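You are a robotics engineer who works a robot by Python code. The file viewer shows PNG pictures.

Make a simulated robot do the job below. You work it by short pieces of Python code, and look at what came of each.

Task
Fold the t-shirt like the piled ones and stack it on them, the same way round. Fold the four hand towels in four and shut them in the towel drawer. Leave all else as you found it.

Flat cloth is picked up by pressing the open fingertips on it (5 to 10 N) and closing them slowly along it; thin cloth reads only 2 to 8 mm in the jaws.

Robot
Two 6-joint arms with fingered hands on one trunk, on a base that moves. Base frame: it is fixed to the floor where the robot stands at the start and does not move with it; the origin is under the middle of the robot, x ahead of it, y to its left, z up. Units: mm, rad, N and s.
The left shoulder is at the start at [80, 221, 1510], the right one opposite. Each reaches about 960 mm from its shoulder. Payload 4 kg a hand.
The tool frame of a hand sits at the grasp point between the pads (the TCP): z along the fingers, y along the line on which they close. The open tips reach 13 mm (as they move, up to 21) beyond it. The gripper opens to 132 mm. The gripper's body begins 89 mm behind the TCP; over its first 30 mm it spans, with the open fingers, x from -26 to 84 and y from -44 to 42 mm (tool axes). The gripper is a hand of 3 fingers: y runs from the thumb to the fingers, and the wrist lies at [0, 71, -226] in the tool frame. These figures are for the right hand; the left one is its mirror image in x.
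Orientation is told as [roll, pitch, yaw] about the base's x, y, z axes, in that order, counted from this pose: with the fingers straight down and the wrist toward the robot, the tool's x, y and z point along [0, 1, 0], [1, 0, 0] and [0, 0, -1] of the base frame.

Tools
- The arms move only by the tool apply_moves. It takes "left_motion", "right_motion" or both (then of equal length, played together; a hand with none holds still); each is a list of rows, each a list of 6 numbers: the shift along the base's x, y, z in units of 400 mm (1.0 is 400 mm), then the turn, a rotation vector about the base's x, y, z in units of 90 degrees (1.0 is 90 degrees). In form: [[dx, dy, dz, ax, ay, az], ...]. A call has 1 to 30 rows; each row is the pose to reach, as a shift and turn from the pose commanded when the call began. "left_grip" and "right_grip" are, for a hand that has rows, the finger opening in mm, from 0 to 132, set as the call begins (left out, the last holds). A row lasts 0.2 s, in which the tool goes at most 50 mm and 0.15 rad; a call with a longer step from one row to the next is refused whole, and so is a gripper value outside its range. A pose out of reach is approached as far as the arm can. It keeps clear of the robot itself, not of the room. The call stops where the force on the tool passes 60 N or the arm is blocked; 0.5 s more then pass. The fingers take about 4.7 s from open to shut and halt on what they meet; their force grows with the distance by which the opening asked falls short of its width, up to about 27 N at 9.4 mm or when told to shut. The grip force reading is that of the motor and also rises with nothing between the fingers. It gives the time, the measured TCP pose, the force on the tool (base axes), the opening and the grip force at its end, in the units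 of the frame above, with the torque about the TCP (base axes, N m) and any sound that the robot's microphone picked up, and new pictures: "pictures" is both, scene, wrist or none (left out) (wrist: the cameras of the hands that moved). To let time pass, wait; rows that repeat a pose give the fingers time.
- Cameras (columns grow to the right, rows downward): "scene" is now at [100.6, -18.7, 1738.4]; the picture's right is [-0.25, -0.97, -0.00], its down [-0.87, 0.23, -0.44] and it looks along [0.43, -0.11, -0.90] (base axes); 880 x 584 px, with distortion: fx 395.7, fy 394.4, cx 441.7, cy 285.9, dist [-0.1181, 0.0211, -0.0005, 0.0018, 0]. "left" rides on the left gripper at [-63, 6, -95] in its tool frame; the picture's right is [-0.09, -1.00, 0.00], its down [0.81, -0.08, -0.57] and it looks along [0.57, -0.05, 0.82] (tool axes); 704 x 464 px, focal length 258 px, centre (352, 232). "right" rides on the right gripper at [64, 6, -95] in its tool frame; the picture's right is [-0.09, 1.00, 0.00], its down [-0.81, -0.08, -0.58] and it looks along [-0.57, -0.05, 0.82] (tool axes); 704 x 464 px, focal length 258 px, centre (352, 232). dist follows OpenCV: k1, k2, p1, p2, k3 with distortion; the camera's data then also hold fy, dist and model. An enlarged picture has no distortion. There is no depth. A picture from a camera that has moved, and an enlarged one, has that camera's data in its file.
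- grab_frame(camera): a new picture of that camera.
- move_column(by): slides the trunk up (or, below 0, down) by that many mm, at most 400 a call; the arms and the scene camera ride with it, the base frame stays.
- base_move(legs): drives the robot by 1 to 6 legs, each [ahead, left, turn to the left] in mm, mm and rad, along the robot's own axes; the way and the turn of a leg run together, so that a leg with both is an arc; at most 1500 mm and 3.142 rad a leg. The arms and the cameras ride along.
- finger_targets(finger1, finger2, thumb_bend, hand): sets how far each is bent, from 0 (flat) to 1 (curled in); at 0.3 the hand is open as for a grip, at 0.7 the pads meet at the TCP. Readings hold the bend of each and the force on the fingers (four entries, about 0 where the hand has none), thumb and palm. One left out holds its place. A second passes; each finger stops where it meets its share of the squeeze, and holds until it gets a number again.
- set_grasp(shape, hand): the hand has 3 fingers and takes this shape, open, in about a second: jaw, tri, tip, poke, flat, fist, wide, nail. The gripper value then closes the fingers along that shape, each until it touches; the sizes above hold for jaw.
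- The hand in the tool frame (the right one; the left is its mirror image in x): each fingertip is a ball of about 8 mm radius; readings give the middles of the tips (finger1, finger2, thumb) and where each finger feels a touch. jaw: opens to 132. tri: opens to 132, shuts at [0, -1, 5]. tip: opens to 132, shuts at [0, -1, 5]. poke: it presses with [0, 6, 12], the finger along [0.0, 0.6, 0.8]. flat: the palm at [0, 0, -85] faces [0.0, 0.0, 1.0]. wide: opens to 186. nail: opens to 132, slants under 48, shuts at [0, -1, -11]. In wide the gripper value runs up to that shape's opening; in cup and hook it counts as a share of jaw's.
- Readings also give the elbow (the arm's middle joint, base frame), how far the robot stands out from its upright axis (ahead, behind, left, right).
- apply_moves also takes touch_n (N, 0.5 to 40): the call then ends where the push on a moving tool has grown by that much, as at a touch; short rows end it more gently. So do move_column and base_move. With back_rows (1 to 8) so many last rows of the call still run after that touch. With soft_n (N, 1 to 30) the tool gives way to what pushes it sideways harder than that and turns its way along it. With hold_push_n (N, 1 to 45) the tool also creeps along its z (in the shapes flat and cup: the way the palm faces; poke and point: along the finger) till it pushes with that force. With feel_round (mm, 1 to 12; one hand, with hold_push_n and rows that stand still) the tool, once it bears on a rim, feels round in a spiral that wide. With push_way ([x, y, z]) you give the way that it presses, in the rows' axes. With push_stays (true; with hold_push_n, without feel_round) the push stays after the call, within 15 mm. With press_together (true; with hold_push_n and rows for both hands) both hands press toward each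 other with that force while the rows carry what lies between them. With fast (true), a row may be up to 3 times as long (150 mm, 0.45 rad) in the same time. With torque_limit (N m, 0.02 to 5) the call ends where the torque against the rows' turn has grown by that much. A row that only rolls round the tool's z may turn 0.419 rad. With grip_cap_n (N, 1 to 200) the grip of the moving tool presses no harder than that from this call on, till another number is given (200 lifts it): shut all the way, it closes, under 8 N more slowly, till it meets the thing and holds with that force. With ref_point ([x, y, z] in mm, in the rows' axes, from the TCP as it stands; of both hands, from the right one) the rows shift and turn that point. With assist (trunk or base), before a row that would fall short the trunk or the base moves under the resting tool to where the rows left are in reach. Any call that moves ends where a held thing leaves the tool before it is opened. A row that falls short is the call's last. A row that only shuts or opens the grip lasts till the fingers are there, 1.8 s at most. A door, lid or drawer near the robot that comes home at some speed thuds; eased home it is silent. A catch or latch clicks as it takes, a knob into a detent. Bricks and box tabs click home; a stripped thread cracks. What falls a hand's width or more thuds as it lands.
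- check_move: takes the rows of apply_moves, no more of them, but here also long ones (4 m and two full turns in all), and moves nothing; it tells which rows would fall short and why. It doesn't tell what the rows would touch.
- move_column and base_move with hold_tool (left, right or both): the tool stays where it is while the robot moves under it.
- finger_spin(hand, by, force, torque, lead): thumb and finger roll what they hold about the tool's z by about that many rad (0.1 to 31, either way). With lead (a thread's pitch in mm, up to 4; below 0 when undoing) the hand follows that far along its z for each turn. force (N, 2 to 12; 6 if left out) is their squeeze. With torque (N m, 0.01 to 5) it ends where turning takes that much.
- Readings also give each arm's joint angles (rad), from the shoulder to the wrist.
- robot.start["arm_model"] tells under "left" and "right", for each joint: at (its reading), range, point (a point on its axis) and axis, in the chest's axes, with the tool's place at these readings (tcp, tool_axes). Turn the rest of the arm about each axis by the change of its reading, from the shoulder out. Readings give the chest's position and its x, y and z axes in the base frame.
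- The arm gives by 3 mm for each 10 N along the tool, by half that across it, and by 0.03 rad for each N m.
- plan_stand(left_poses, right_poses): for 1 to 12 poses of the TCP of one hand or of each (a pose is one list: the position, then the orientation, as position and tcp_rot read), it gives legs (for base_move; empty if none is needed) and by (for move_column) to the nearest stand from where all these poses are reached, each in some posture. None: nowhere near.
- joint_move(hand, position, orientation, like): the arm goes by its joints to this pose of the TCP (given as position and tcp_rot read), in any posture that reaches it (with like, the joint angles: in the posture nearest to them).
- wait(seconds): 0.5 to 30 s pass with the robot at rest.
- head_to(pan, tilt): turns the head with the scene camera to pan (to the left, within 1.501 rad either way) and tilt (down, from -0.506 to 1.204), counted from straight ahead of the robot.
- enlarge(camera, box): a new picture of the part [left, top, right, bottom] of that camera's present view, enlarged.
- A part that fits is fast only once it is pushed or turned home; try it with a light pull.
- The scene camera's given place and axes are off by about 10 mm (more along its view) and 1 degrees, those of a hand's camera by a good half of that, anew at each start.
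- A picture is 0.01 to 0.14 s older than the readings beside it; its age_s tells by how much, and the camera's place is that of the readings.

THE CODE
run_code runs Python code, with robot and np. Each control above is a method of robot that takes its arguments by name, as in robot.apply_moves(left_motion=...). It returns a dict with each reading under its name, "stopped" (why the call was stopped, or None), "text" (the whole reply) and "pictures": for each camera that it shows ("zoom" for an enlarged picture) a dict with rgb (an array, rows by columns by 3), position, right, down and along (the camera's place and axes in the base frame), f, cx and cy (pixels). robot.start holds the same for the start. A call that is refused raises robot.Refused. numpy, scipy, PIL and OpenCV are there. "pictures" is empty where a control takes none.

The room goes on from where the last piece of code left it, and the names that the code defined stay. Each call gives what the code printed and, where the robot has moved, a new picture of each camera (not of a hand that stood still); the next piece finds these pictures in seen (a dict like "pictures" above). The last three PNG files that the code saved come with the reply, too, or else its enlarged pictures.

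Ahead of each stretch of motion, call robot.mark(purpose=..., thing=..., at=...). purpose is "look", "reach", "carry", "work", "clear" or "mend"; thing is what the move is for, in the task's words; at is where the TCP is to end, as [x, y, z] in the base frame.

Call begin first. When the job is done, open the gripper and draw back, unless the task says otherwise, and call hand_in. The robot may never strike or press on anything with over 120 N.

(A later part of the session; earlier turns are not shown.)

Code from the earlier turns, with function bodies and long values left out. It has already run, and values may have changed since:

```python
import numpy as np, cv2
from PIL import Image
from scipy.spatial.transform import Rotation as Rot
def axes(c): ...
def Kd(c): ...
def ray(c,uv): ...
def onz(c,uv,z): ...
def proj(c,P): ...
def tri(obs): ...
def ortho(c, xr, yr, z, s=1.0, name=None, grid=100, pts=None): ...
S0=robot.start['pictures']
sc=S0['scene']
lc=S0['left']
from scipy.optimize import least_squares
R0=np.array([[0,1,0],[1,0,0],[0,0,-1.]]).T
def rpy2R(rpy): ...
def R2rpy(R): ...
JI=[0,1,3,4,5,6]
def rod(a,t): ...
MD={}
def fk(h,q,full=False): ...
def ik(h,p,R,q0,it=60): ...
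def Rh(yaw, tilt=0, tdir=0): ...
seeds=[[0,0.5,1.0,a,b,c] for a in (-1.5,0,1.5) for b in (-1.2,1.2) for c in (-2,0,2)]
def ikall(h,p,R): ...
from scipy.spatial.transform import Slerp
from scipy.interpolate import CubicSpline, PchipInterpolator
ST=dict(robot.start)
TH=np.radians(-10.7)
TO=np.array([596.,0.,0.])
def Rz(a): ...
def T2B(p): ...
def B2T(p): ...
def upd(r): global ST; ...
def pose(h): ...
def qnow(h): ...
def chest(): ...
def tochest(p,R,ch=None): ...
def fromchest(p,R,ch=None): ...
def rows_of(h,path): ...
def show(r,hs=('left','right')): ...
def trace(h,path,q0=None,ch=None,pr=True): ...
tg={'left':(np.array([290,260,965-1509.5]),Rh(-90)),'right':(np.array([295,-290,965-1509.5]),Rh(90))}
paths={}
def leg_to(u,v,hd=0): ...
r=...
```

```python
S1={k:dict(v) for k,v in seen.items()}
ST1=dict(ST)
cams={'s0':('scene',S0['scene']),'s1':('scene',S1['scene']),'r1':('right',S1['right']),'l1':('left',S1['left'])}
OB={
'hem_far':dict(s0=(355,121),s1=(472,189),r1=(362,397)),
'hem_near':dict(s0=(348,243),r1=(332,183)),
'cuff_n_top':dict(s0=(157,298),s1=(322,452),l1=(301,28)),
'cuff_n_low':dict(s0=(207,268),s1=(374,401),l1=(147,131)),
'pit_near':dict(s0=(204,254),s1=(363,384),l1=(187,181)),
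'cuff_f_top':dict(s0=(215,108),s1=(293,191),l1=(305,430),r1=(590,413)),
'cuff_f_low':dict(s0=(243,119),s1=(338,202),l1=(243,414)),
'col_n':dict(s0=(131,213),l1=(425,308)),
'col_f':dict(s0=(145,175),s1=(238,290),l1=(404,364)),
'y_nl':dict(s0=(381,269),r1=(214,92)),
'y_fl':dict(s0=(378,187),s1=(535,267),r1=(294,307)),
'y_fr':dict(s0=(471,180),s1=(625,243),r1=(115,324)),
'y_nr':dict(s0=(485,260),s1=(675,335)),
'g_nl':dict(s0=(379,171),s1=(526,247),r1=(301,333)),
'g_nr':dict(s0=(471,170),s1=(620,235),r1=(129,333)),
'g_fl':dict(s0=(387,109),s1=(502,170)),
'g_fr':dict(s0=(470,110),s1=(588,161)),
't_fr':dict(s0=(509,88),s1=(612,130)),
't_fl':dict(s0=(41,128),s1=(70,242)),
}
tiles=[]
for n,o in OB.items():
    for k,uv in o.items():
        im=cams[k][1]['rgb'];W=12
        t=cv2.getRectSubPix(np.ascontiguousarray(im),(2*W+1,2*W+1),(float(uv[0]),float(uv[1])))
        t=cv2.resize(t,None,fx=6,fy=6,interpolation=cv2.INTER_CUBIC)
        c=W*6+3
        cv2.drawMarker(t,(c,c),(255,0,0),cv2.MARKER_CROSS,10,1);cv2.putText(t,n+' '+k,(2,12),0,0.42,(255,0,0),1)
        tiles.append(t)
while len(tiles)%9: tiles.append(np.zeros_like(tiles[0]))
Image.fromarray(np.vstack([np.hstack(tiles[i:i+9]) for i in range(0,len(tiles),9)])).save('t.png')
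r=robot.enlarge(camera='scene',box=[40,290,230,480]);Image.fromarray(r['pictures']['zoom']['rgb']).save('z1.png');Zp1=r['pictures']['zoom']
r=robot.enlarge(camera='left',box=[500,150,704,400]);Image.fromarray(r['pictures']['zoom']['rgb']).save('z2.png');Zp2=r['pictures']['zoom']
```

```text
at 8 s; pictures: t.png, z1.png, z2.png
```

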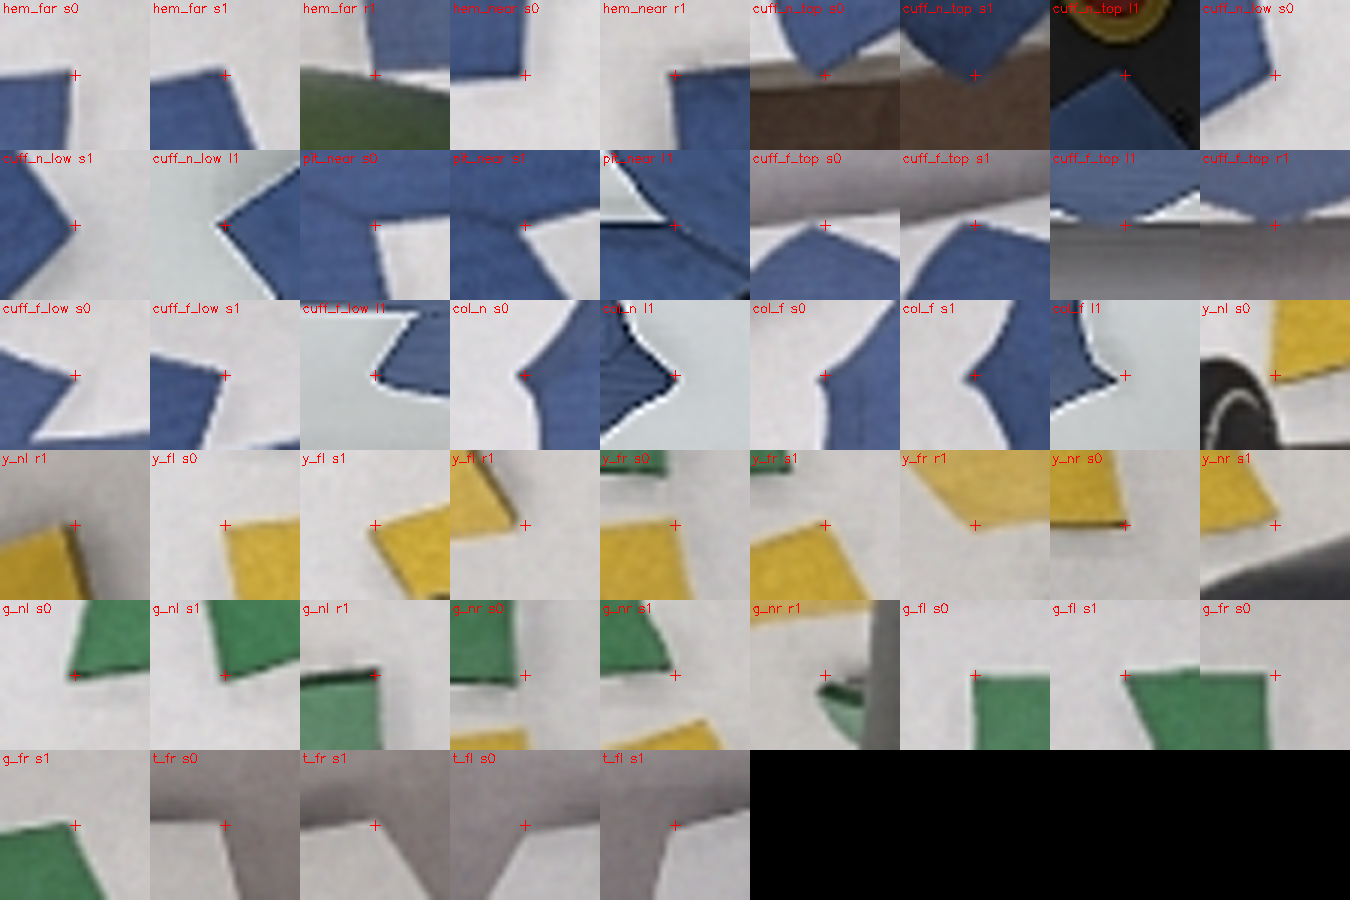

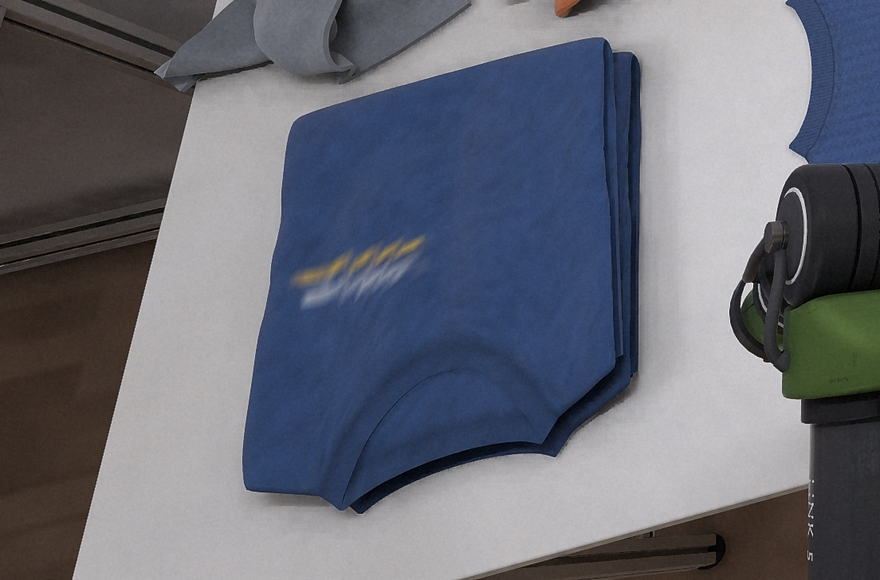

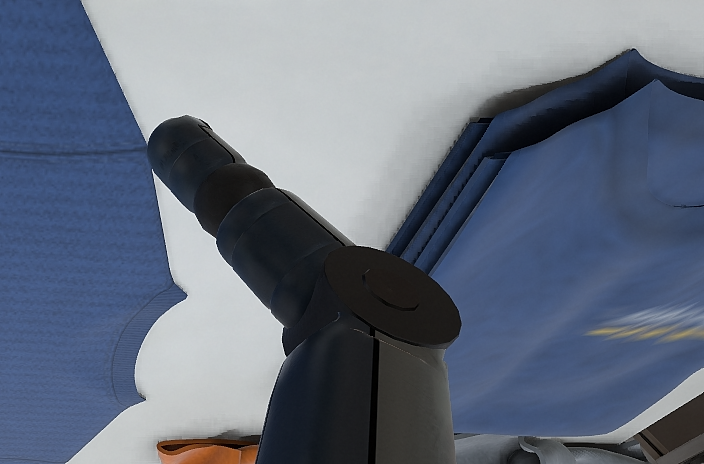

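```python
CO={'hem_far':dict(s0=(-.8,-.7),s1=(.1,-.8),r1=(-.5,-.5)),'hem_near':dict(s0=(-.3,.5),r1=(-.8,-.2)),
'cuff_n_top':dict(s0=(-1.3,.5),s1=(-.1,1.3),l1=(-1,-1)),'cuff_n_low':dict(s0=(-.7,.2),s1=(-.3,.3),l1=(-1.3,0)),
'pit_near':dict(s0=(0,-.3),s1=(-.8,.3),l1=(-.8,-.3)),'cuff_f_top':dict(s0=(-2,0),s1=(-1.5,-.5)),
'cuff_f_low':dict(s0=(0,.3),s1=(-.3,-.3),l1=(.2,1)),'col_n':dict(s0=(-1.3,-.2),l1=(.5,.7)),
'col_f':dict(s0=(-1,.8),s1=(-2,.8),l1=(-1.2,.8)),'y_nl':dict(s0=(-.3,1.2),r1=(-2.2,.3)),
'y_fl':dict(s0=(-.2,.3),s1=(-.8,1.2),r1=(-1.5,.8)),'y_fr':dict(s0=(0,-.8),s1=(.2,-.3),r1=(-.8,.5)),
'y_nr':dict(s0=(.3,-.3),s1=(.7,-1.3)),'g_nl':dict(s0=(-1,.5),s1=(-.3,.8),r1=(.5,.5)),
'g_nr':dict(s0=(-1.7,1.2),s1=(-.7,-1.3),r1=(-1.2,2.8)),'g_fl':dict(s0=(-.2,.2),s1=(-.2,0)),'g_fr':dict(s0=(-1.3,-.2),s1=(-1.2,-.3)),
't_fr':dict(s0=(-.5,-.7),s1=(.2,-1.2)),'t_fl':dict(s0=(0,1.2),s1=(-.8,.3))}
OB2={n:{k:np.array(OB[n][k])+np.array(d) for k,d in o.items()} for n,o in CO.items()}
CAL={k:np.zeros(6) for k in('scene','left','right')}
def fix(c,name,cal=None):
    x=(CAL if cal is None else cal)[name];A=axes(c);c2=dict(c)
    c2['position']=np.array(c['position'],float)+x[:3]@A
    A2=Rot.from_rotvec(np.radians(x[3:])).as_matrix().T@A
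    c2['right'],c2['down'],c2['along']=A2;return c2
def tipsB(S,h):
    return np.array(S[h+'_fingertips'])@rpy2R(S[h+'_tcp_rot']).T+np.array(S[h+'_position'])
print(proj(S1['right'],tipsB(ST1,'right')),proj(S1['left'],tipsB(ST1,'left')))
names=list(OB2)
def unpack(x):
    return {'scene':x[:6],'left':x[6:12],'right':x[12:18]},x[18],x[19:].reshape(-1,2)
def res(x):
    cal,zt,P=unpack(x);out=[]
    cs={k:fix(c,n,cal) for k,(n,c) in cams.items()}
    for n,p in zip(names,P):
        z=zt+(0 if n[0]=='t' else 4 if n[1]=='_' else 2.5)
        for k,uv in OB2[n].items(): out+=list((proj(cs[k],[[p[0],p[1],z]])[0]-uv)/0.6)
    out+=list(cal['scene']/[7,7,12,.7,.7,.7])+list(cal['left']/[3,3,5,.4,.4,.4])+list(cal['right']/[3,3,5,.4,.4,.4])
    return np.array(out)
x0=np.r_[np.zeros(18),820,np.array([onz(sc,[OB2[n]['s0']],820)[0,:2] for n in names]).ravel()]
o=least_squares(res,x0,loss='soft_l1');cal,zt,P=unpack(o.x)
print(cal,zt,np.sqrt(np.mean(o.fun**2)));print('sd',np.sqrt(np.diag(np.linalg.inv(o.jac.T@o.jac)))[:19])
for n,p in zip(names,P):print(n,B2T([p[0],p[1],0])[:2].round(1))
```

```text
[[433.923 188.372]
 [429.845 234.312]
 [274.322 226.756]] [[269.789 187.041]
 [275.132 232.499]
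 [429.574 225.471]]
{'scene': array([ 1.729, -6.676,  8.191, -0.001,  0.372,  0.114]), 'left': array([ 0.105, -3.149,  1.937,  0.277,  0.591,  0.61 ]), 'right': array([ 0.839,  1.642, -4.004, -0.102,  0.221, -0.039])} 813.8852809054187 0.5017003202043941
sd [3.347 4.215 4.856 0.177 0.11  0.085 2.499 3.51  4.332 0.231 0.279 0.216 2.377 2.948 4.431 0.268 0.224 0.185 4.177]
hem_far [622.  98.]
hem_near [126.6  97.5]
cuff_n_top [ -4.2 628.1]
cuff_n_low [ 81.3 491.9]
pit_near [127.  513.9]
cuff_f_top [756.5 625.8]
cuff_f_low [675.2 493.8]
col_n [300.  802.1]
col_f [452.3 800.8]
y_nl [35.7  8.2]
y_fl [317.7  15.5]
y_fr [ 330.3 -265.7]
y_nr [  46.7 -272.7]
g_nl [382.4  15.9]
g_nr [ 361.6 -263.1]
g_fl [667.6 -11.9]
g_fr [ 643. -291.]
t_fr [ 764.3 -448.5]
t_fl [ 766.3 1349.4]
at 8 s; pictures: none, as the robot has not moved
```

```python
CAL={k:v.copy() for k,v in cal.items()};ZT=814.
def orthoT(c,ur,vr,z,s=1.0,name=None,grid=50,pts=None):
    us=np.arange(ur[1],ur[0],-1/s); vs=np.arange(vr[1],vr[0],-1/s)
    U,V=np.meshgrid(us,vs,indexing='ij')
    uv=proj(c,T2B(np.c_[U.ravel(),V.ravel(),np.full(U.size,z)])).astype(np.float32)
    im=cv2.remap(np.ascontiguousarray(c['rgb']),uv[:,0].reshape(U.shape),uv[:,1].reshape(U.shape),cv2.INTER_CUBIC)
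    raw=im.copy()
    if grid:
        ov=im.copy();ua=np.arange(np.ceil(ur[0]/grid)*grid,ur[1],grid);va=np.arange(np.ceil(vr[0]/grid)*grid,vr[1],grid)
        for x in ua:
            v=int(round((ur[1]-x)*s)); cv2.line(ov,(0,v),(im.shape[1],v),(255,255,0),1)
        for y in va:
            u=int(round((vr[1]-y)*s)); cv2.line(ov,(u,0),(u,im.shape[0]),(255,255,0),1)
        im=cv2.addWeighted(ov,0.25,im,0.75,0)
        for x in ua:
            v=int(round((ur[1]-x)*s)); cv2.putText(im,str(int(x)),(2,v+4),0,0.4,(255,0,0),1)
        for y in va:
            u=int(round((vr[1]-y)*s)); cv2.putText(im,str(int(y)),(u-12,12),0,0.4,(255,0,0),1)
    if pts is not None:
        for p in pts:
            cv2.circle(im,(int(round((vr[1]-p[1])*s)),int(round((ur[1]-p[0])*s))),3,(255,0,255),-1)
    if name: Image.fromarray(im).save(name)
    return raw
a=fix(Zp1,'scene');b=fix(Zp2,'left')
for nm,p,q in [('top collar',(542,443),(655,79)),('bot collar',(556,456),(633,48)),('top corner',(615,368),(510,153)),('bot corner',(632,375),(492,119))]:
    P,e=tri([(a,np.array(p)),(b,np.array(q))]);print(nm,B2T(P).round(),np.round(e,1))
print(B2T(onz(a,[(542,443),(342,510),(245,487),(615,368),(606,39),(293,120)],860)).round())
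orthoT(a,(0,600),(850,1400),860,1.5,'o1.png')
orthoT(fix(S1['scene'],'scene'),(-50,800),(-500,1400),816,0.75,'o2.png',100)
ims=[]
for h in('left','right'):
    im=S1[h]['rgb'].copy()
    for p in proj(fix(S1[h],h),tipsB(ST1,h)):cv2.circle(im,(int(p[0]),int(p[1])),17,(255,0,0),1)
    ims.append(cv2.resize(im[140:290,220:480],None,fx=2.5,fy=2.5))
Image.fromarray(np.hstack(ims)).save('t.png')
```

```text
top collar [ 86. 984. 842.] [1.3 2.4]
bot collar [ 77. 985. 823.] [1.1 2. ]
top corner [127. 922. 856.] [2.4 4. ]
bot corner [120. 922. 836.] [1.6 2.3]
[[  81.  972.  860.]
 [  70. 1115.  860.]
 [ 106. 1189.  860.]
 [ 124.  920.  860.]
 [ 428.  942.  860.]
 [ 416. 1208.  860.]]
at 8 s; pictures: o1.png, o2.png, t.png
```

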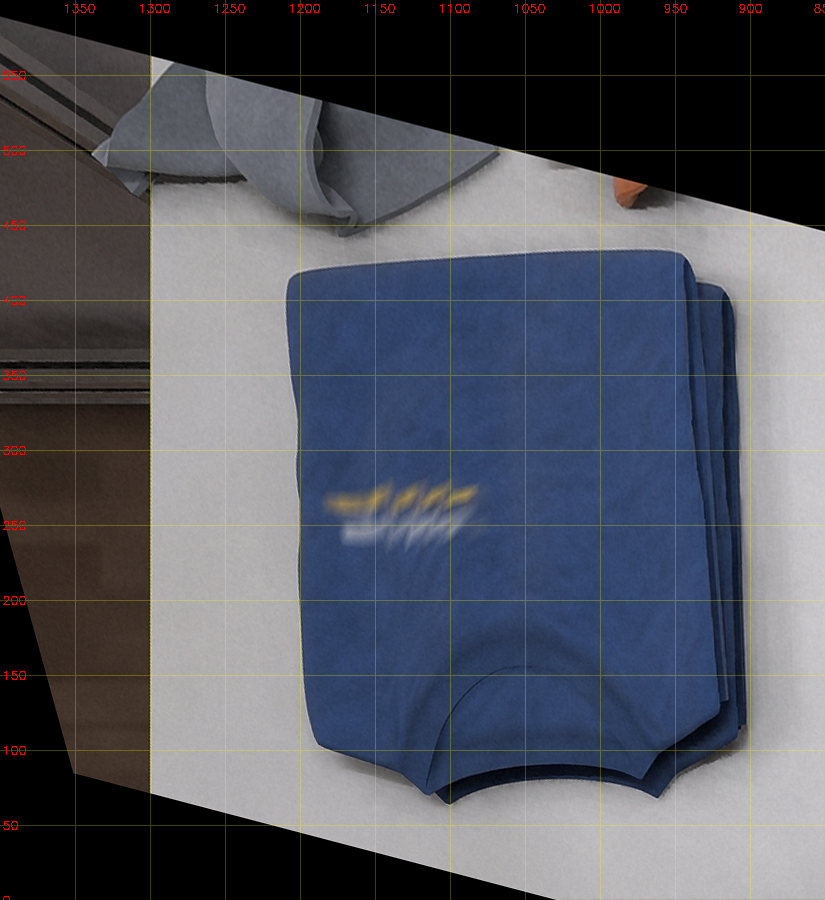

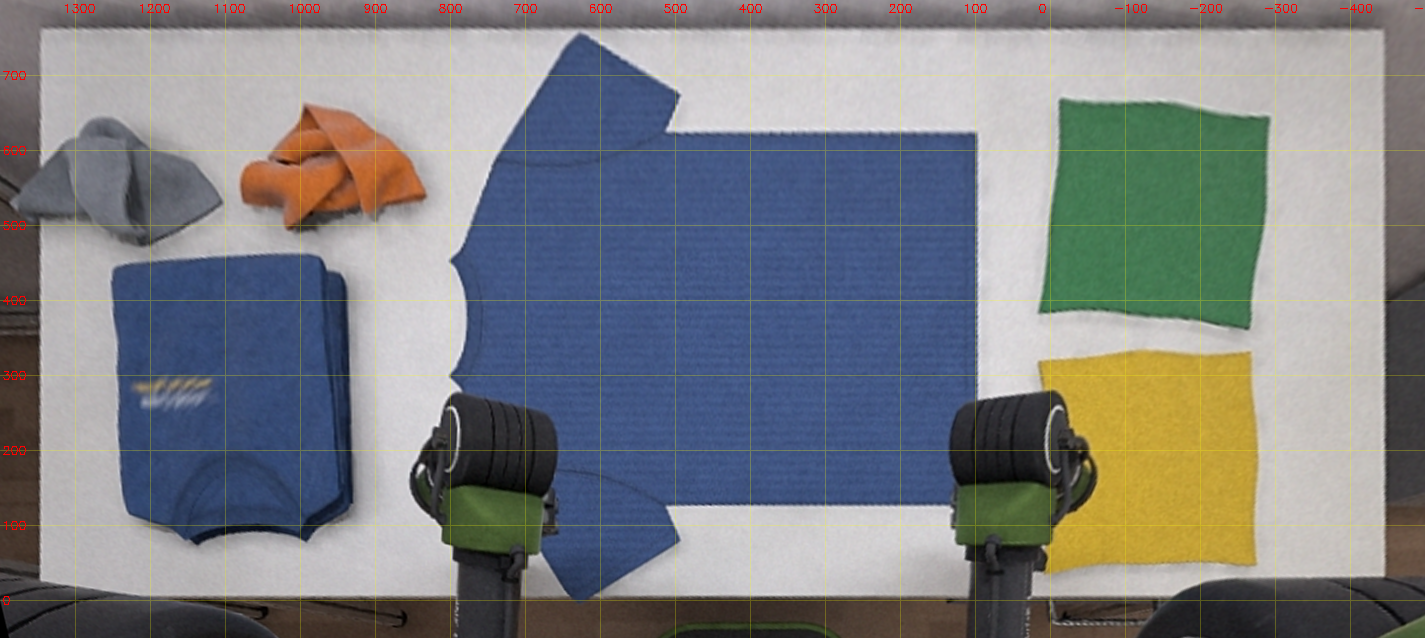

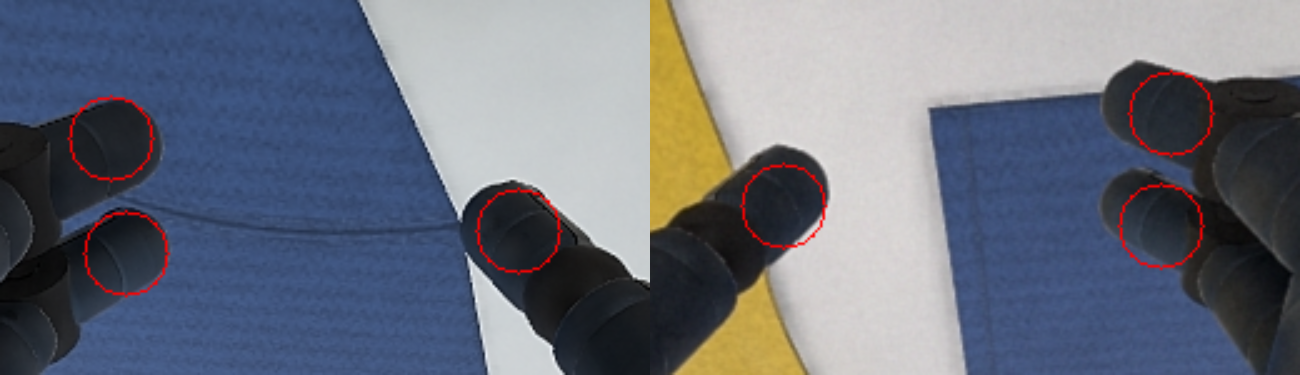

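```python
def toolpt(S,c,h,uv,x):
    R=rpy2R(S[h+'_tcp_rot']);o=R.T@(c['position']-np.array(S[h+'_position']));v=R.T@ray(c,[uv])[0]
    return o+v*(x-o[0])/v[0]
c=fix(S1['right'],'right')
print('gap55 thumb',toolpt(ST1,c,'right',(166,278),12),toolpt(ST1,c,'right',(244,229),9),'finger',toolpt(ST1,c,'right',(523,219),24),toolpt(ST1,c,'right',(460,178),21))
c=fix(S0['right'],'right')
print('open thumb',toolpt(robot.start,c,'right',(163,282),12),'finger',toolpt(robot.start,c,'right',(543,224),24))
def PT(u,v,z,yaw,tilt=0,tdir=0):
    return T2B([u,v,z]),Rz(TH)@Rh(yaw,tilt,tdir)
def interp(h,wps,start=None,v=40.,w=0.12,ease=True,n=None):
    # smooth path through waypoints; returns dense samples and their cost in rows
    P=[start or pose(h)]+list(wps)
    ps=np.array([p for p,R in P]);Rs=Rot.from_matrix(np.array([R for p,R in P]))
    return ps,Rs
def plan(W,v=40.,w=0.12,n=None,starts=None,ease=0.35):
    # W: {hand:[(p,R),...]} same number of waypoints; gives {hand:[(p,R)]*n}
    D={h:interp(h,W[h],None if starts is None else starts[h]) for h in W}
    seg=np.max([np.maximum(np.linalg.norm(np.diff(ps,axis=0),axis=1)/v,(Rs[1:]*Rs[:-1].inv()).magnitude()/w) for ps,Rs in D.values()],axis=0)
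    seg=np.maximum(seg,1e-3);t=np.r_[0,np.cumsum(seg)]
    if n is None: n=max(2,int(np.ceil(t[-1]*(1+ease*0.55))))
    s=np.linspace(0,1,n+1)[1:];s=(1-ease)*s+ease*s*s*(3-2*s);tt=np.clip(s*t[-1],0,t[-1])
    out={}
    for h,(ps,Rs) in D.items():
        pp=PchipInterpolator(t,ps)(tt) if len(t)>2 else ps[0]+np.outer(tt/t[-1],ps[1]-ps[0])
        out[h]=list(zip(pp,Slerp(t,Rs)(tt).as_matrix()))
    return out
def run(paths,grips=None,quiet=False,**kw):
    n=len(next(iter(paths.values())))
    for i in range(0,n,30):
        a={h+'_motion':rows_of(h,p[i:i+30]) for h,p in paths.items()}
        if grips and i==0: a.update({h+'_grip':float(g) for h,g in grips.items()})
        r=upd(robot.apply_moves(**a,**kw))
        if r['stopped']: break
    if not quiet: show(r,list(paths))
    return r
for yl,yr in((-165,160),(-155,150),(-140,140)):
    W={'left':[PT(50,618,880,yl),PT(50,618,830,yl)],'right':[PT(158,125,880,yr),PT(158,125,830,yr)]}
    pa=plan(W);print(len(pa['left']))
    qs={h:trace(h,pa[h])[0][-1] for h in pa}
    W2={'left':[PT(120,618,940,yl,10,180),PT(237,618,985,yl,20,180),PT(360,618,930,yl,30,180),PT(410,618,845,yl,35,180)],
        'right':[PT(190,125,870,yr,10,180),PT(237,125,890,yr,20,180),PT(280,125,870,yr,30,180),PT(305,125,845,yr,35,180)]}
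    pb=plan(W2,starts={h:pa[h][-1] for h in pa})
    for h in pb: trace(h,pb[h],qs[h])
```

```text
gap55 thumb [ 12.    -54.707 -42.891] [  9.    -41.364 -13.94 ] finger [ 24.     47.59  -43.268] [21.    43.611 -9.31 ]
open thumb [ 12.    -54.395 -43.973] finger [ 24.     52.661 -45.12 ]
15
left worst err 0.2 min margin 0.2 max dq 0.13 end q [-0.25 -0.64  1.93 -0.49 -0.72 -2.36]
right worst err 0.0 min margin 0.1 max dq 0.13 end q [ 0.18 -0.36  1.78 -0.17 -0.73 -2.88]
left worst err 42.0 min margin 0.13 max dq 0.36 end q [-0.05  0.68  0.57 -0.17 -1.17 -2.83]
right worst err 0.0 min margin 0.08 max dq 0.11 end q [ 0.08  0.46  0.86 -0.23 -1.25 -2.88]
13
left worst err 0.2 min margin 0.2 max dq 0.11 end q [-0.33 -0.62  1.92 -0.62 -0.86 -2.08]
right worst err 0.0 min margin 0.31 max dq 0.11 end q [ 0.12 -0.35  1.77 -0.36 -0.8  -2.57]
left worst err 49.5 min margin 0.28 max dq 0.4 end q [-0.07  0.72  0.49 -0.27 -1.19 -2.64]
right worst err 0.0 min margin 0.27 max dq 0.12 end q [ 0.06  0.48  0.82 -0.34 -1.28 -2.68]
11
left worst err 0.2 min margin 0.19 max dq 0.11 end q [-0.41 -0.58  1.9  -0.7  -1.08 -1.78]
right worst err 0.0 min margin 0.31 max dq 0.1 end q [ 0.08 -0.34  1.76 -0.5  -0.89 -2.31]
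left worst err 62.1 min margin 0.2 max dq 0.55 end q [-0.09  0.75  0.43 -0.39 -1.28 -2.37]
right worst err 0.0 min margin 0.45 max dq 0.12 end q [ 0.04  0.51  0.75 -0.44 -1.31 -2.49]
at 8 s; pictures: none, as the robot has not moved
```

```python
robot.mark(purpose='reach',thing='t-shirt near sleeve and hem corner',at=T2B([47,617,830]).tolist())
W={'left':[PT(47,617,935,-165,1,0)],'right':[PT(158,114,935,160,1,0)]}
pa=plan(W)
for h in pa: trace(h,pa[h])
r=run(pa,{'left':38,'right':34})
r=upd(robot.move_column(by=-88));show(r)
```

```text
left worst err 0.2 min margin 0.21 max dq 0.09 end q [-0.27 -0.73  2.28 -0.42 -0.95 -2.47]
right worst err 0.0 min margin 0.01 max dq 0.12 end q [ 0.22 -0.4   2.11 -0.1  -1.   -2.99]
t 11.3 stopped: None
left T [ 47.8 618.4 934.7] rot [   0.     1.2 -175.5] F [0.1, 0.3, 0.0] gap 38.0 gf 0.0 ff [0.0, 0.0, 0.0, 0.1, 0.0, 0.0] q [-0.28 -0.74  2.28 -0.44 -0.95 -2.45]
right T [159.3 114.8 935.2] rot [ -0.2   1.  149.3] F [0.1, -0.2, 0.4] gap 34.0 gf 0.0 ff [0.0, 0.1, 0.1, 0.0, 0.0, 0.1] q [ 0.22 -0.41  2.12 -0.1  -1.   -2.99]
robot T [-218.  408.] hd 0.0 chest z 1509.5
t 12.9 stopped: None
left T [ 47.8 618.4 847.7] rot [   0.2    1.2 -175.5] F [0.1, -0.2, 0.4] gap 38.0 gf 0.1 ff [0.1, 0.0, 0.1, 0.0, 0.0, 0.1] q [-0.28 -0.74  2.28 -0.43 -0.95 -2.45]
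right T [159.5 115.2 848.3] rot [ -0.2   1.  149.3] F [-0.1, 0.1, 0.1] gap 34.0 gf 0.2 ff [0.0, 0.0, 0.0, 0.0, 0.1, 0.1] q [ 0.22 -0.41  2.12 -0.1  -1.   -2.98]
robot T [-218.  408.] hd 0.0 chest z 1421.5
at 13 s; pictures: scene, right, left
```

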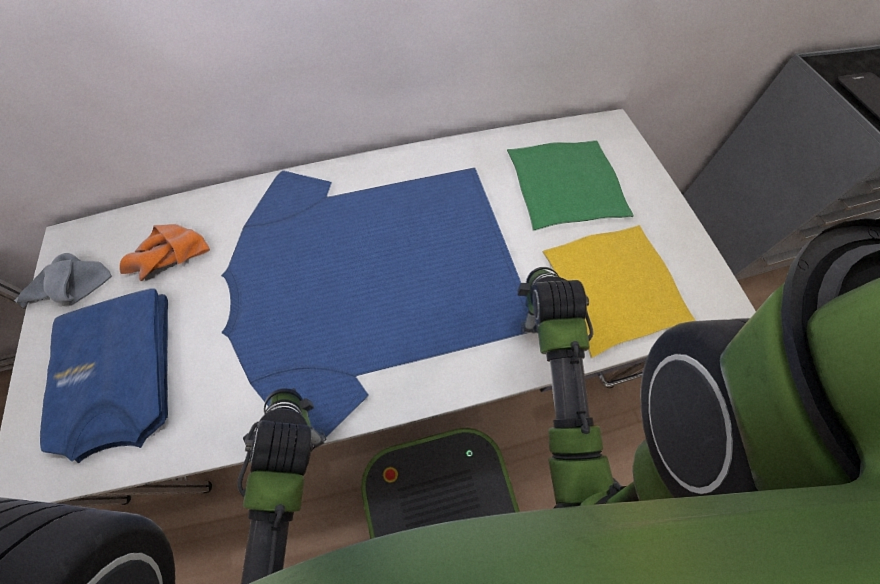

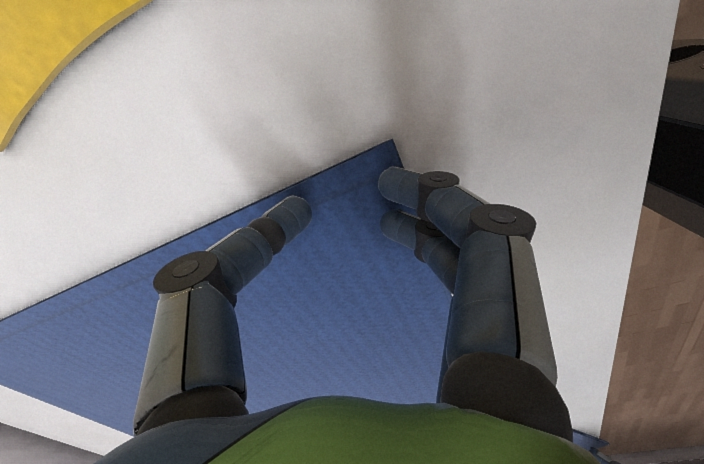

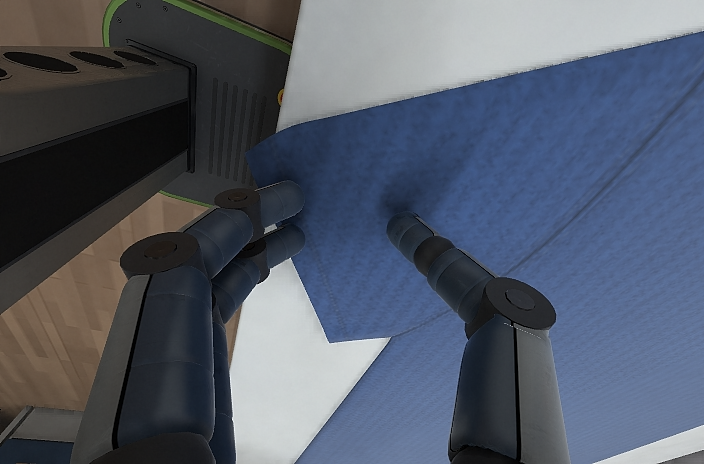

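```python
def wview(hs=('left','right'),z=None,half=90,s=3.5,name='w.png',pics=None,extra=None):
    ims=[]
    for h in hs:
        c=fix((pics or seen)[h],h);p=B2T(ST[h+'_position']);tp=B2T(tipsB(ST,h))
        orthoT(c,(p[0]-half,p[0]+half),(p[1]-half,p[1]+half),ZT+3 if z is None else z,s,'_t.tmp.png',20,pts=list(tp)+(extra or []))
        ims.append(np.array(Image.open('_t.tmp.png')));print(h,'tips',tp.round(1).tolist())
    import os;os.remove('_t.tmp.png')
    m=min(i.shape[0] for i in ims)
    Image.fromarray(np.hstack([i[:m] for i in ims])).save(name)
wview()
S2={k:dict(v) for k,v in seen.items()}
P,e=tri([(fix(S2['right'],'right'),np.array([392.,139])),(fix(S1['right'],'right'),OB2['hem_near']['r1'])]);print(B2T(P),e)
P,e=tri([(fix(S2['left'],'left'),np.array([328.,342])),(fix(S1['left'],'left'),OB2['cuff_n_low']['l1'])]);print(B2T(P),e)
```

```text
left tips [[18.7, 622.8, 841.6], [25.3, 600.1, 841.4], [74.8, 626.1, 844.5]]
right tips [[132.0, 112.2, 843.3], [140.0, 134.6, 843.4], [184.2, 106.6, 844.4]]
[128.526  97.999 814.239] [np.float64(2.7042657059094797), np.float64(1.2298832656006542)]
[ 78.459 493.987 820.117] [np.float64(2.5342393105051744), np.float64(2.6701988977670243)]
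at 13 s; pictures: w.png
```

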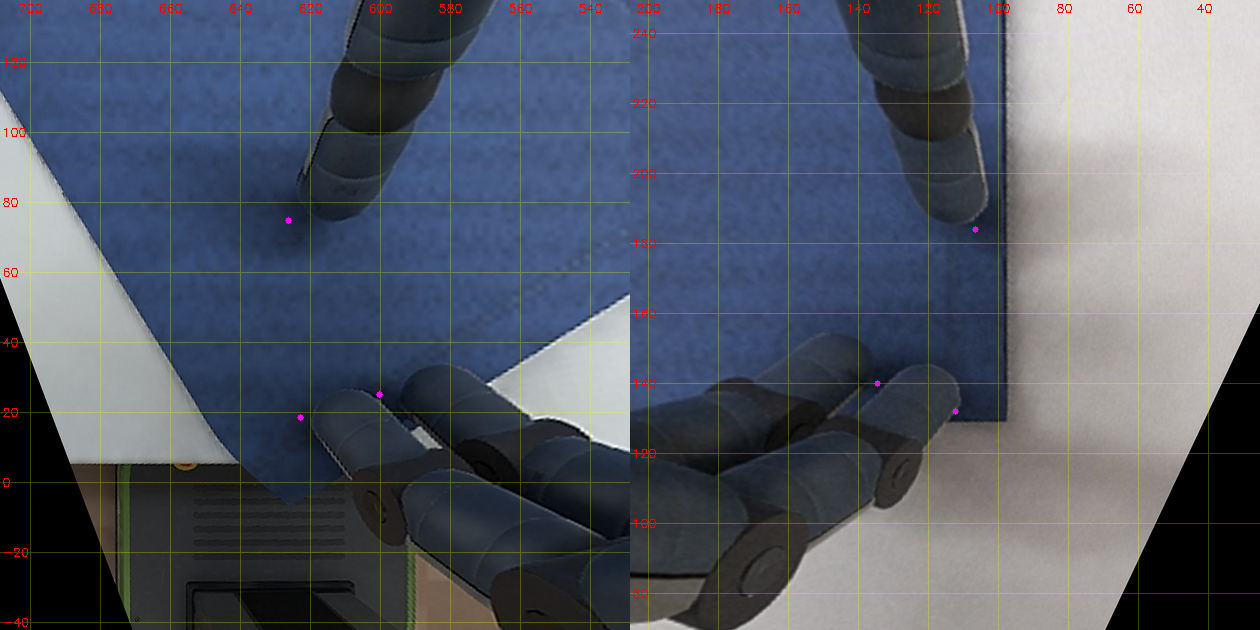

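```python
pa=plan({'left':[PT(48,617,840,-165,1,180)],'right':[PT(160,114,840,160,1,180)]},n=2)
pa={h:p+[p[-1]]*6 for h,p in pa.items()}
r=run(pa,hold_push_n=6);print(r['text'])
```

```text
t 15.1 stopped: None
left T [ 48.  616.6 836. ] rot [  -0.2   -0.7 -175.6] F [0.0, 0.3, 5.6] gap 32.7 gf 0.9 ff [0.0, 0.1, 0.0, 0.0, 0.0, 0.0] q [-0.27 -0.71  2.24 -0.4  -0.96 -2.48]
right T [160.  113.9 835.9] rot [  0.4  -0.6 149.2] F [-0.9, -0.4, 6.5] gap 33.8 gf 0.1 ff [0.0, 0.0, 0.0, 0.1, 0.0, 0.1] q [ 0.22 -0.39  2.07 -0.11 -1.01 -2.98]
robot T [-218.  408.] hd 0.0 chest z 1421.7
time_s: 15.1
left_position: [757.7, 597.0, 836.0]
left_tcp_rot: [-0.004, -0.012, -3.065]
left_ft_force: [0.0, 0.3, 5.6]
left_mean force: [0.02, 0.33, 5.91]
left_ft_torque: [-0.03, -0.04, 0.0]
left_finger_gap: 32.7
left_grasp_force: 0.9
left_shape: jaw
left_bend: [0.61, 0.61, 0.6]
left_finger forces: [0.0, 0.1, 0.0, 0.0, 0.0, 0.0]
left_fingertips: [[-11.4, 22.3, 5.2], [12.0, 23.3, 3.5], [-0.3, -22.7, 2.7]]
left_joint angles: [-0.272, -0.709, 0.0, 2.244, -0.405, -0.963, -2.477]
left_elbow: [385.0, 740.0, 1112.0]
right_position: [774.4, 82.2, 835.9]
right_tcp_rot: [0.007, -0.01, 2.604]
right_ft_force: [-0.9, -0.4, 6.5]
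right_mean force: [-0.52, -0.42, 6.28]
right_ft_torque: [0.04, -0.03, 0.0]
right_finger_gap: 33.8
right_grasp_force: 0.1
right_shape: jaw
right_bend: [0.6, 0.6, 0.6]
right_finger forces: [0.0, 0.0, 0.0, 0.1, 0.0, 0.1]
right_fingertips: [[12.2, 24.9, 4.5], [-12.3, 24.9, 6.0], [-0.3, -26.1, 4.3]]
right_joint angles: [0.22, -0.386, 0.0, 2.073, -0.106, -1.007, -2.983]
right_elbow: [400.0, 253.0, 1060.0]
left joints allow a turn about the tool's z of: [0.175, -1.396]
right joints allow a turn about the tool's z of: [1.745, 0.0]
trunk travel left (down, up): [-674.0, 166.0]
robot x, y, heading: [457.8, 441.5, -0.186]
stands out: [440.0, 290.0, 340.0, 380.0]
chest position: [458.4, 443.5, 1421.7]
chest axes: [[0.9833, -0.1818, 0.0005], [0.1818, 0.9833, -0.0002], [-0.0004, 0.0003, 1.0]]
head pan, tilt: [-0.255, 1.11]
at 15 s; pictures: scene, right, left
```

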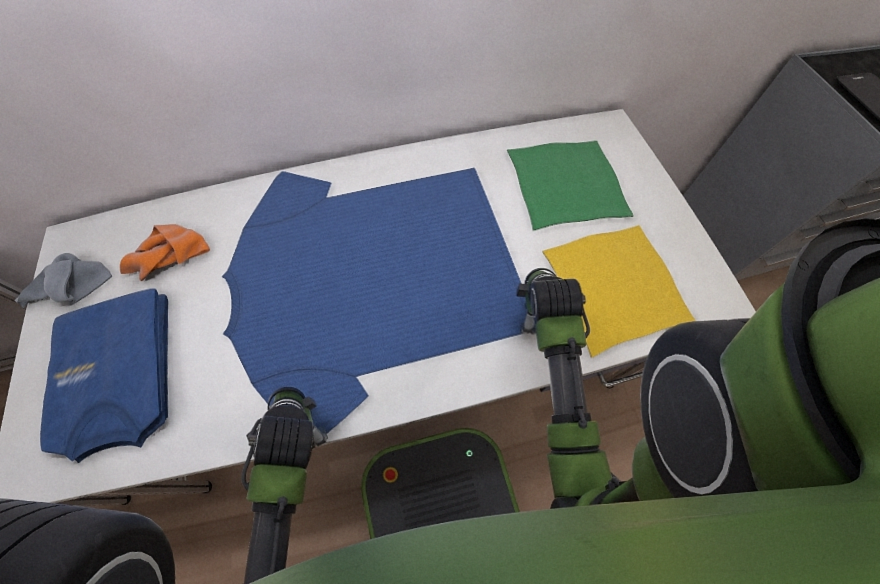

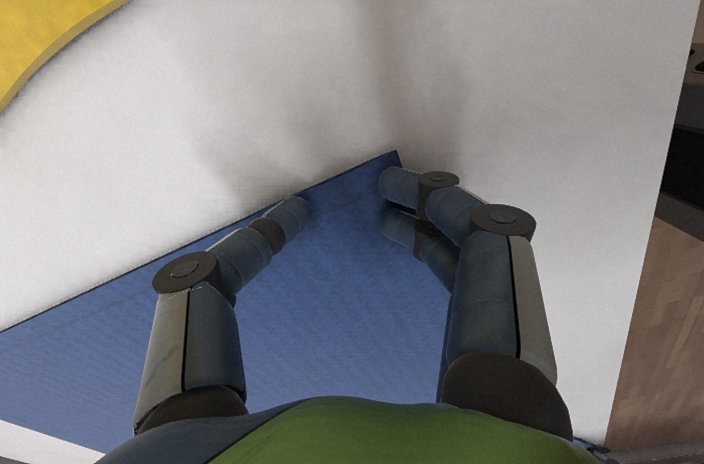

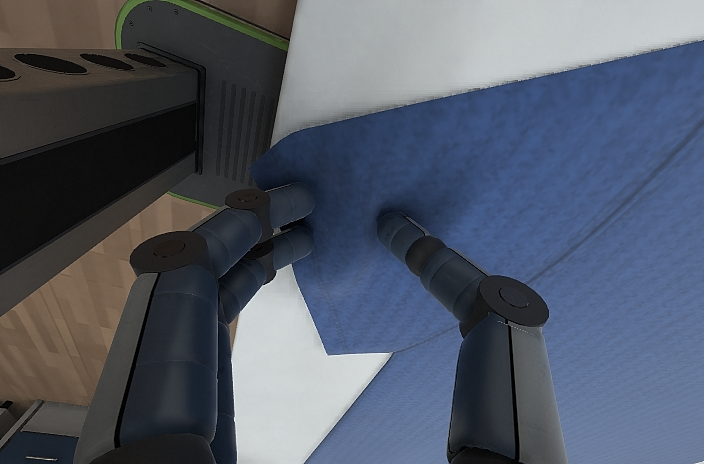

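```python
def pinch(hs,shift=None,n=9,push=6,**kw):
    # shift: {hand: table-frame xy shift spread over the closing}
    a={}
    for h in hs:
        d=np.zeros(3) if not shift or h not in shift else Rz(TH)@np.r_[shift[h],0]
        m=max(2,int(round(ST[h+'_finger_gap']/28/0.2)))
        a[h+'_motion']=[list(np.r_[d*min(1,(i+1)/m)/400,0,0,0]) for i in range(n)];a[h+'_grip']=0
    r=upd(robot.apply_moves(**a,hold_push_n=push,**kw));show(r,hs);return r
robot.mark(purpose='work',thing='pinch the t-shirt near side',at=T2B([58,619,836]).tolist())
r=pinch(['left','right'],{'left':(10,2.5),'right':(11,-2)},n=10)
print(r['left_fingertips'],r['right_fingertips'])
```

```text
t 17.5 stopped: None
left T [ 57.9 618.9 834.4] rot [  -0.2   -0.8 -175.6] F [-1.5, -0.1, 5.7] gap 9.3 gf 27.0 ff [0.1, 0.1, 0.0, 0.1, 0.0, 0.0] q [-0.23 -0.68  2.23 -0.38 -0.96 -2.52]
right T [170.8 111.7 835.8] rot [  0.4  -0.7 149.2] F [0.0, 0.5, 4.1] gap 0.0 gf 26.7 ff [0.0, 0.0, 0.1, 0.0, 0.0, 0.0] q [ 0.22 -0.35  2.05 -0.11 -1.02 -2.98]
robot T [-218.  408.] hd 0.0 chest z 1421.6
[[-12.1, 5.6, 2.9], [11.3, 6.7, 1.7], [0.3, -2.8, -1.2]] [[11.4, 4.8, 4.6], [-11.9, 3.9, 4.9], [0.5, -6.3, 3.8]]
at 18 s; pictures: scene, right, left
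```

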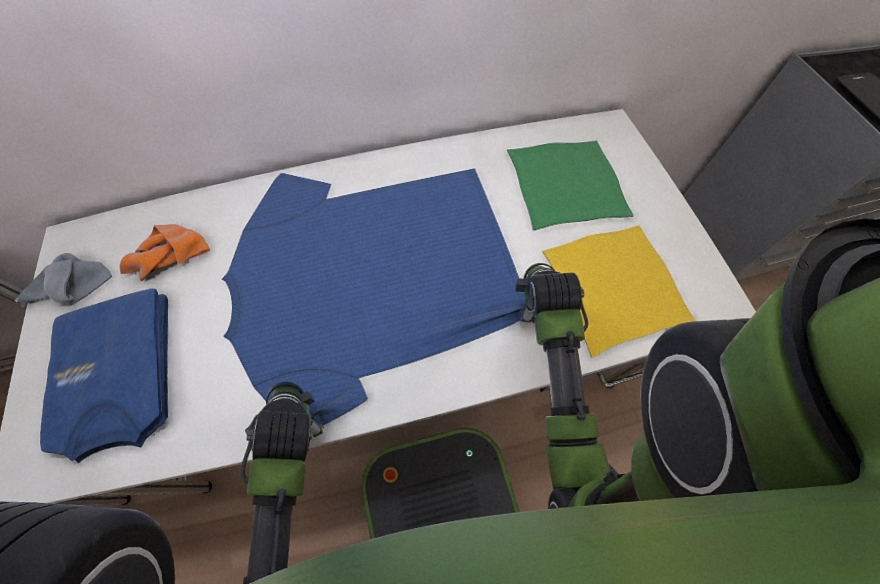

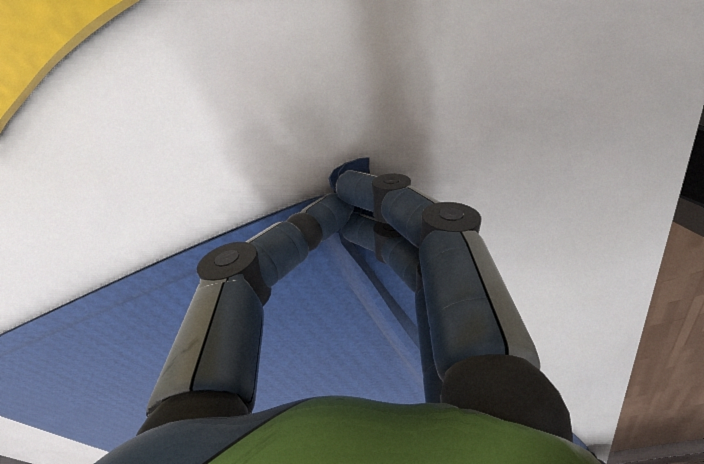

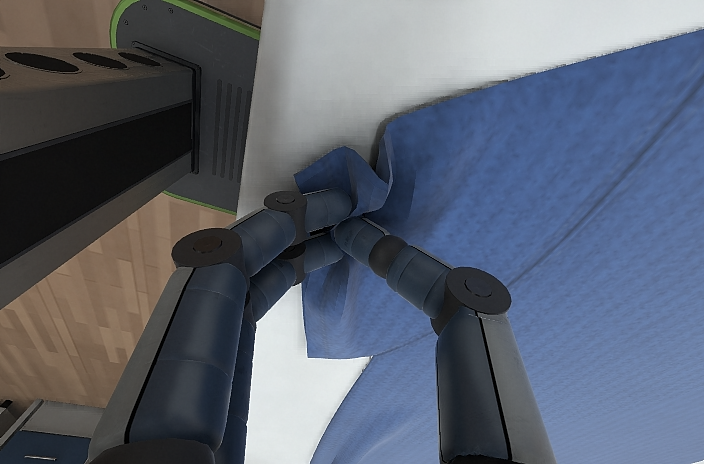

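```python
def top(ur=(-20,790),vr=(50,880),z=None,s=1.1,name='o1.png',pts=None,grid=50,zoom=True):
    z=ZT+3 if z is None else z
    c=robot.grab_frame(camera='scene')['pictures']['scene']
    if zoom:
        uv=proj(fix(c,'scene'),T2B([[a,b,z] for a in np.linspace(*ur,5) for b in np.linspace(*vr,5)]))
        box=[int(max(0,uv[:,0].min()-3)),int(max(0,uv[:,1].min()-3)),int(min(880,uv[:,0].max()+3)),int(min(584,uv[:,1].max()+3))]
        c=robot.enlarge(camera='scene',box=box)['pictures']['zoom']
    c=fix(c,'scene');orthoT(c,ur,vr,z,s,name,grid,pts);return c
ZT=818.
# redo the calibration with the table height that the touch gave
def res2(x): return np.r_[res(x),(x[18]-818.5)/0.7]
o=least_squares(res2,o.x,loss='soft_l1');cal,zt,P=unpack(o.x);CAL={k:v.copy() for k,v in cal.items()};print(CAL,zt)
for n,p in zip(names,P):print(n,B2T([p[0],p[1],0])[:2].round(1),end='; ')
c=top()
```

```text
{'scene': array([ 1.521, -7.546,  4.012,  0.027,  0.381,  0.103]), 'left': array([ 0.008, -1.777, -1.644,  0.207,  0.609,  0.585]), 'right': array([ 0.872,  3.11 , -7.635, -0.176,  0.213, -0.072])} 818.3740759999301
hem_far [621.5  98.1]; hem_near [125.8  97.5]; cuff_n_top [ -4.7 628.1]; cuff_n_low [ 80.6 492.3]; pit_near [126.2 514.1]; cuff_f_top [755.8 626. ]; cuff_f_low [674.6 494. ]; col_n [298.9 801.9]; col_f [451.3 800.7]; y_nl [35.1  8.5]; y_fl [316.9  15.7]; y_fr [ 329.8 -265.6]; y_nr [  46.1 -272.6]; g_nl [381.7  16. ]; g_nr [ 361.1 -262.9]; g_fl [667.1 -11.7]; g_fr [ 642.6 -290.9]; t_fr [ 764.  -448.5]; t_fl [ 765.3 1349.3];
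at 20 s; pictures: o1.png
```

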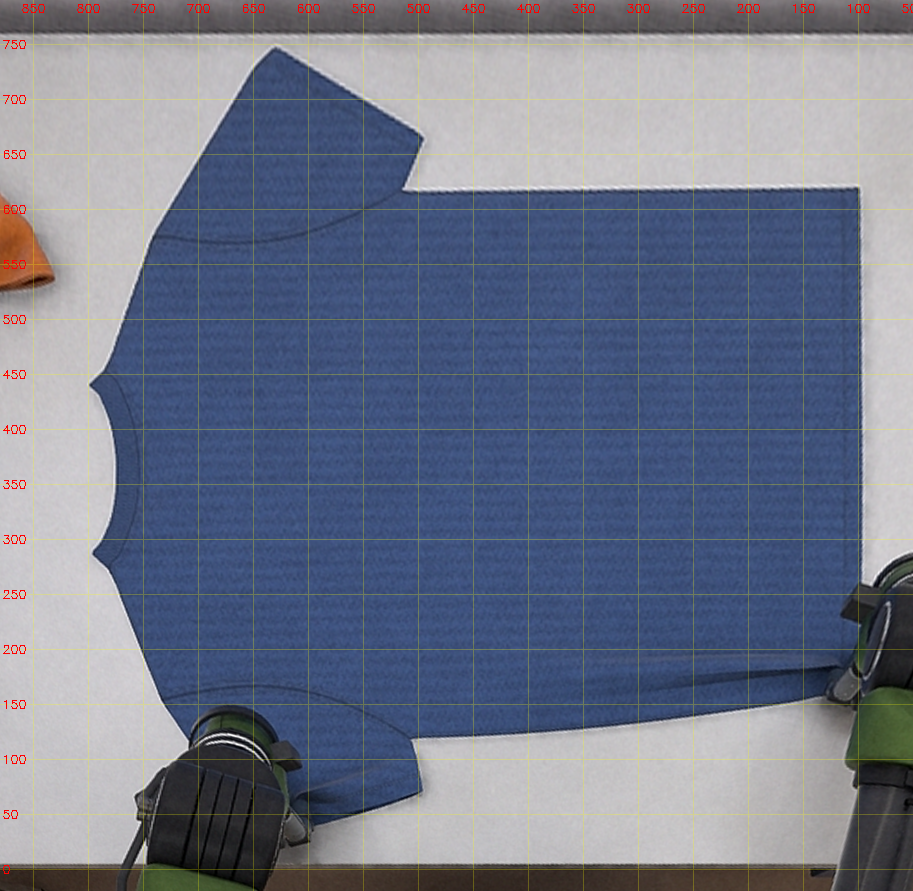

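```python
def arc(u0,u1,v0,v1,H,z0,z1,yaw0,yaw1,tilt1,tdir,m=8,tilt0=0):
    out=[]
    for s in np.linspace(0,1,m+1)[1:]:
        a=np.pi*s;f=(1-np.cos(a))/2;f=0.75*f+0.25*s
        out.append(PT(u0+(u1-u0)*f,v0+(v1-v0)*f,z0+(z1-z0)*s+H*np.sin(a),yaw0+(yaw1-yaw0)*s,tilt0+(tilt1-tilt0)*s,tdir))
    return out
W={'left':arc(58,385,619,617,128,835,858,-165,-162,30,180),'right':arc(171,285,112,112,42,836,850,160,160,30,180)}
pa=plan(W,v=28)
for h in pa: trace(h,pa[h])
print(len(pa['left']))
robot.mark(purpose='work',thing='fold the t-shirt near side',at=T2B([385,617,858]).tolist())
r=run(pa)
c=top()
```

```text
left worst err 0.0 min margin 0.12 max dq 0.13 end q [-0.07  0.59  0.96 -0.21 -1.42 -2.8 ]
right worst err 0.2 min margin 0.01 max dq 0.06 end q [ 0.12  0.27  1.43 -0.2  -1.53 -2.98]
20
t 25.1 stopped: None
left T [385.8 617.1 854.8] rot [ -10.   -28.7 -170.4] F [-1.3, -0.5, 0.9] gap 7.5 gf 26.5 ff [0.1, 0.0, 0.1, 0.0, 0.1, 0.1] q [-0.06  0.57  0.99 -0.21 -1.43 -2.81]
right T [284.8 112.2 848. ] rot [ 11.1 -28.1 146.5] F [0.8, -0.7, 0.1] gap 0.0 gf 26.7 ff [0.1, 0.1, 0.0, 0.0, 0.0, 0.0] q [ 0.12  0.26  1.45 -0.2  -1.54 -2.98]
robot T [-218.  408.] hd 0.0 chest z 1421.6
at 25 s; pictures: scene, right, left, o1.png
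```

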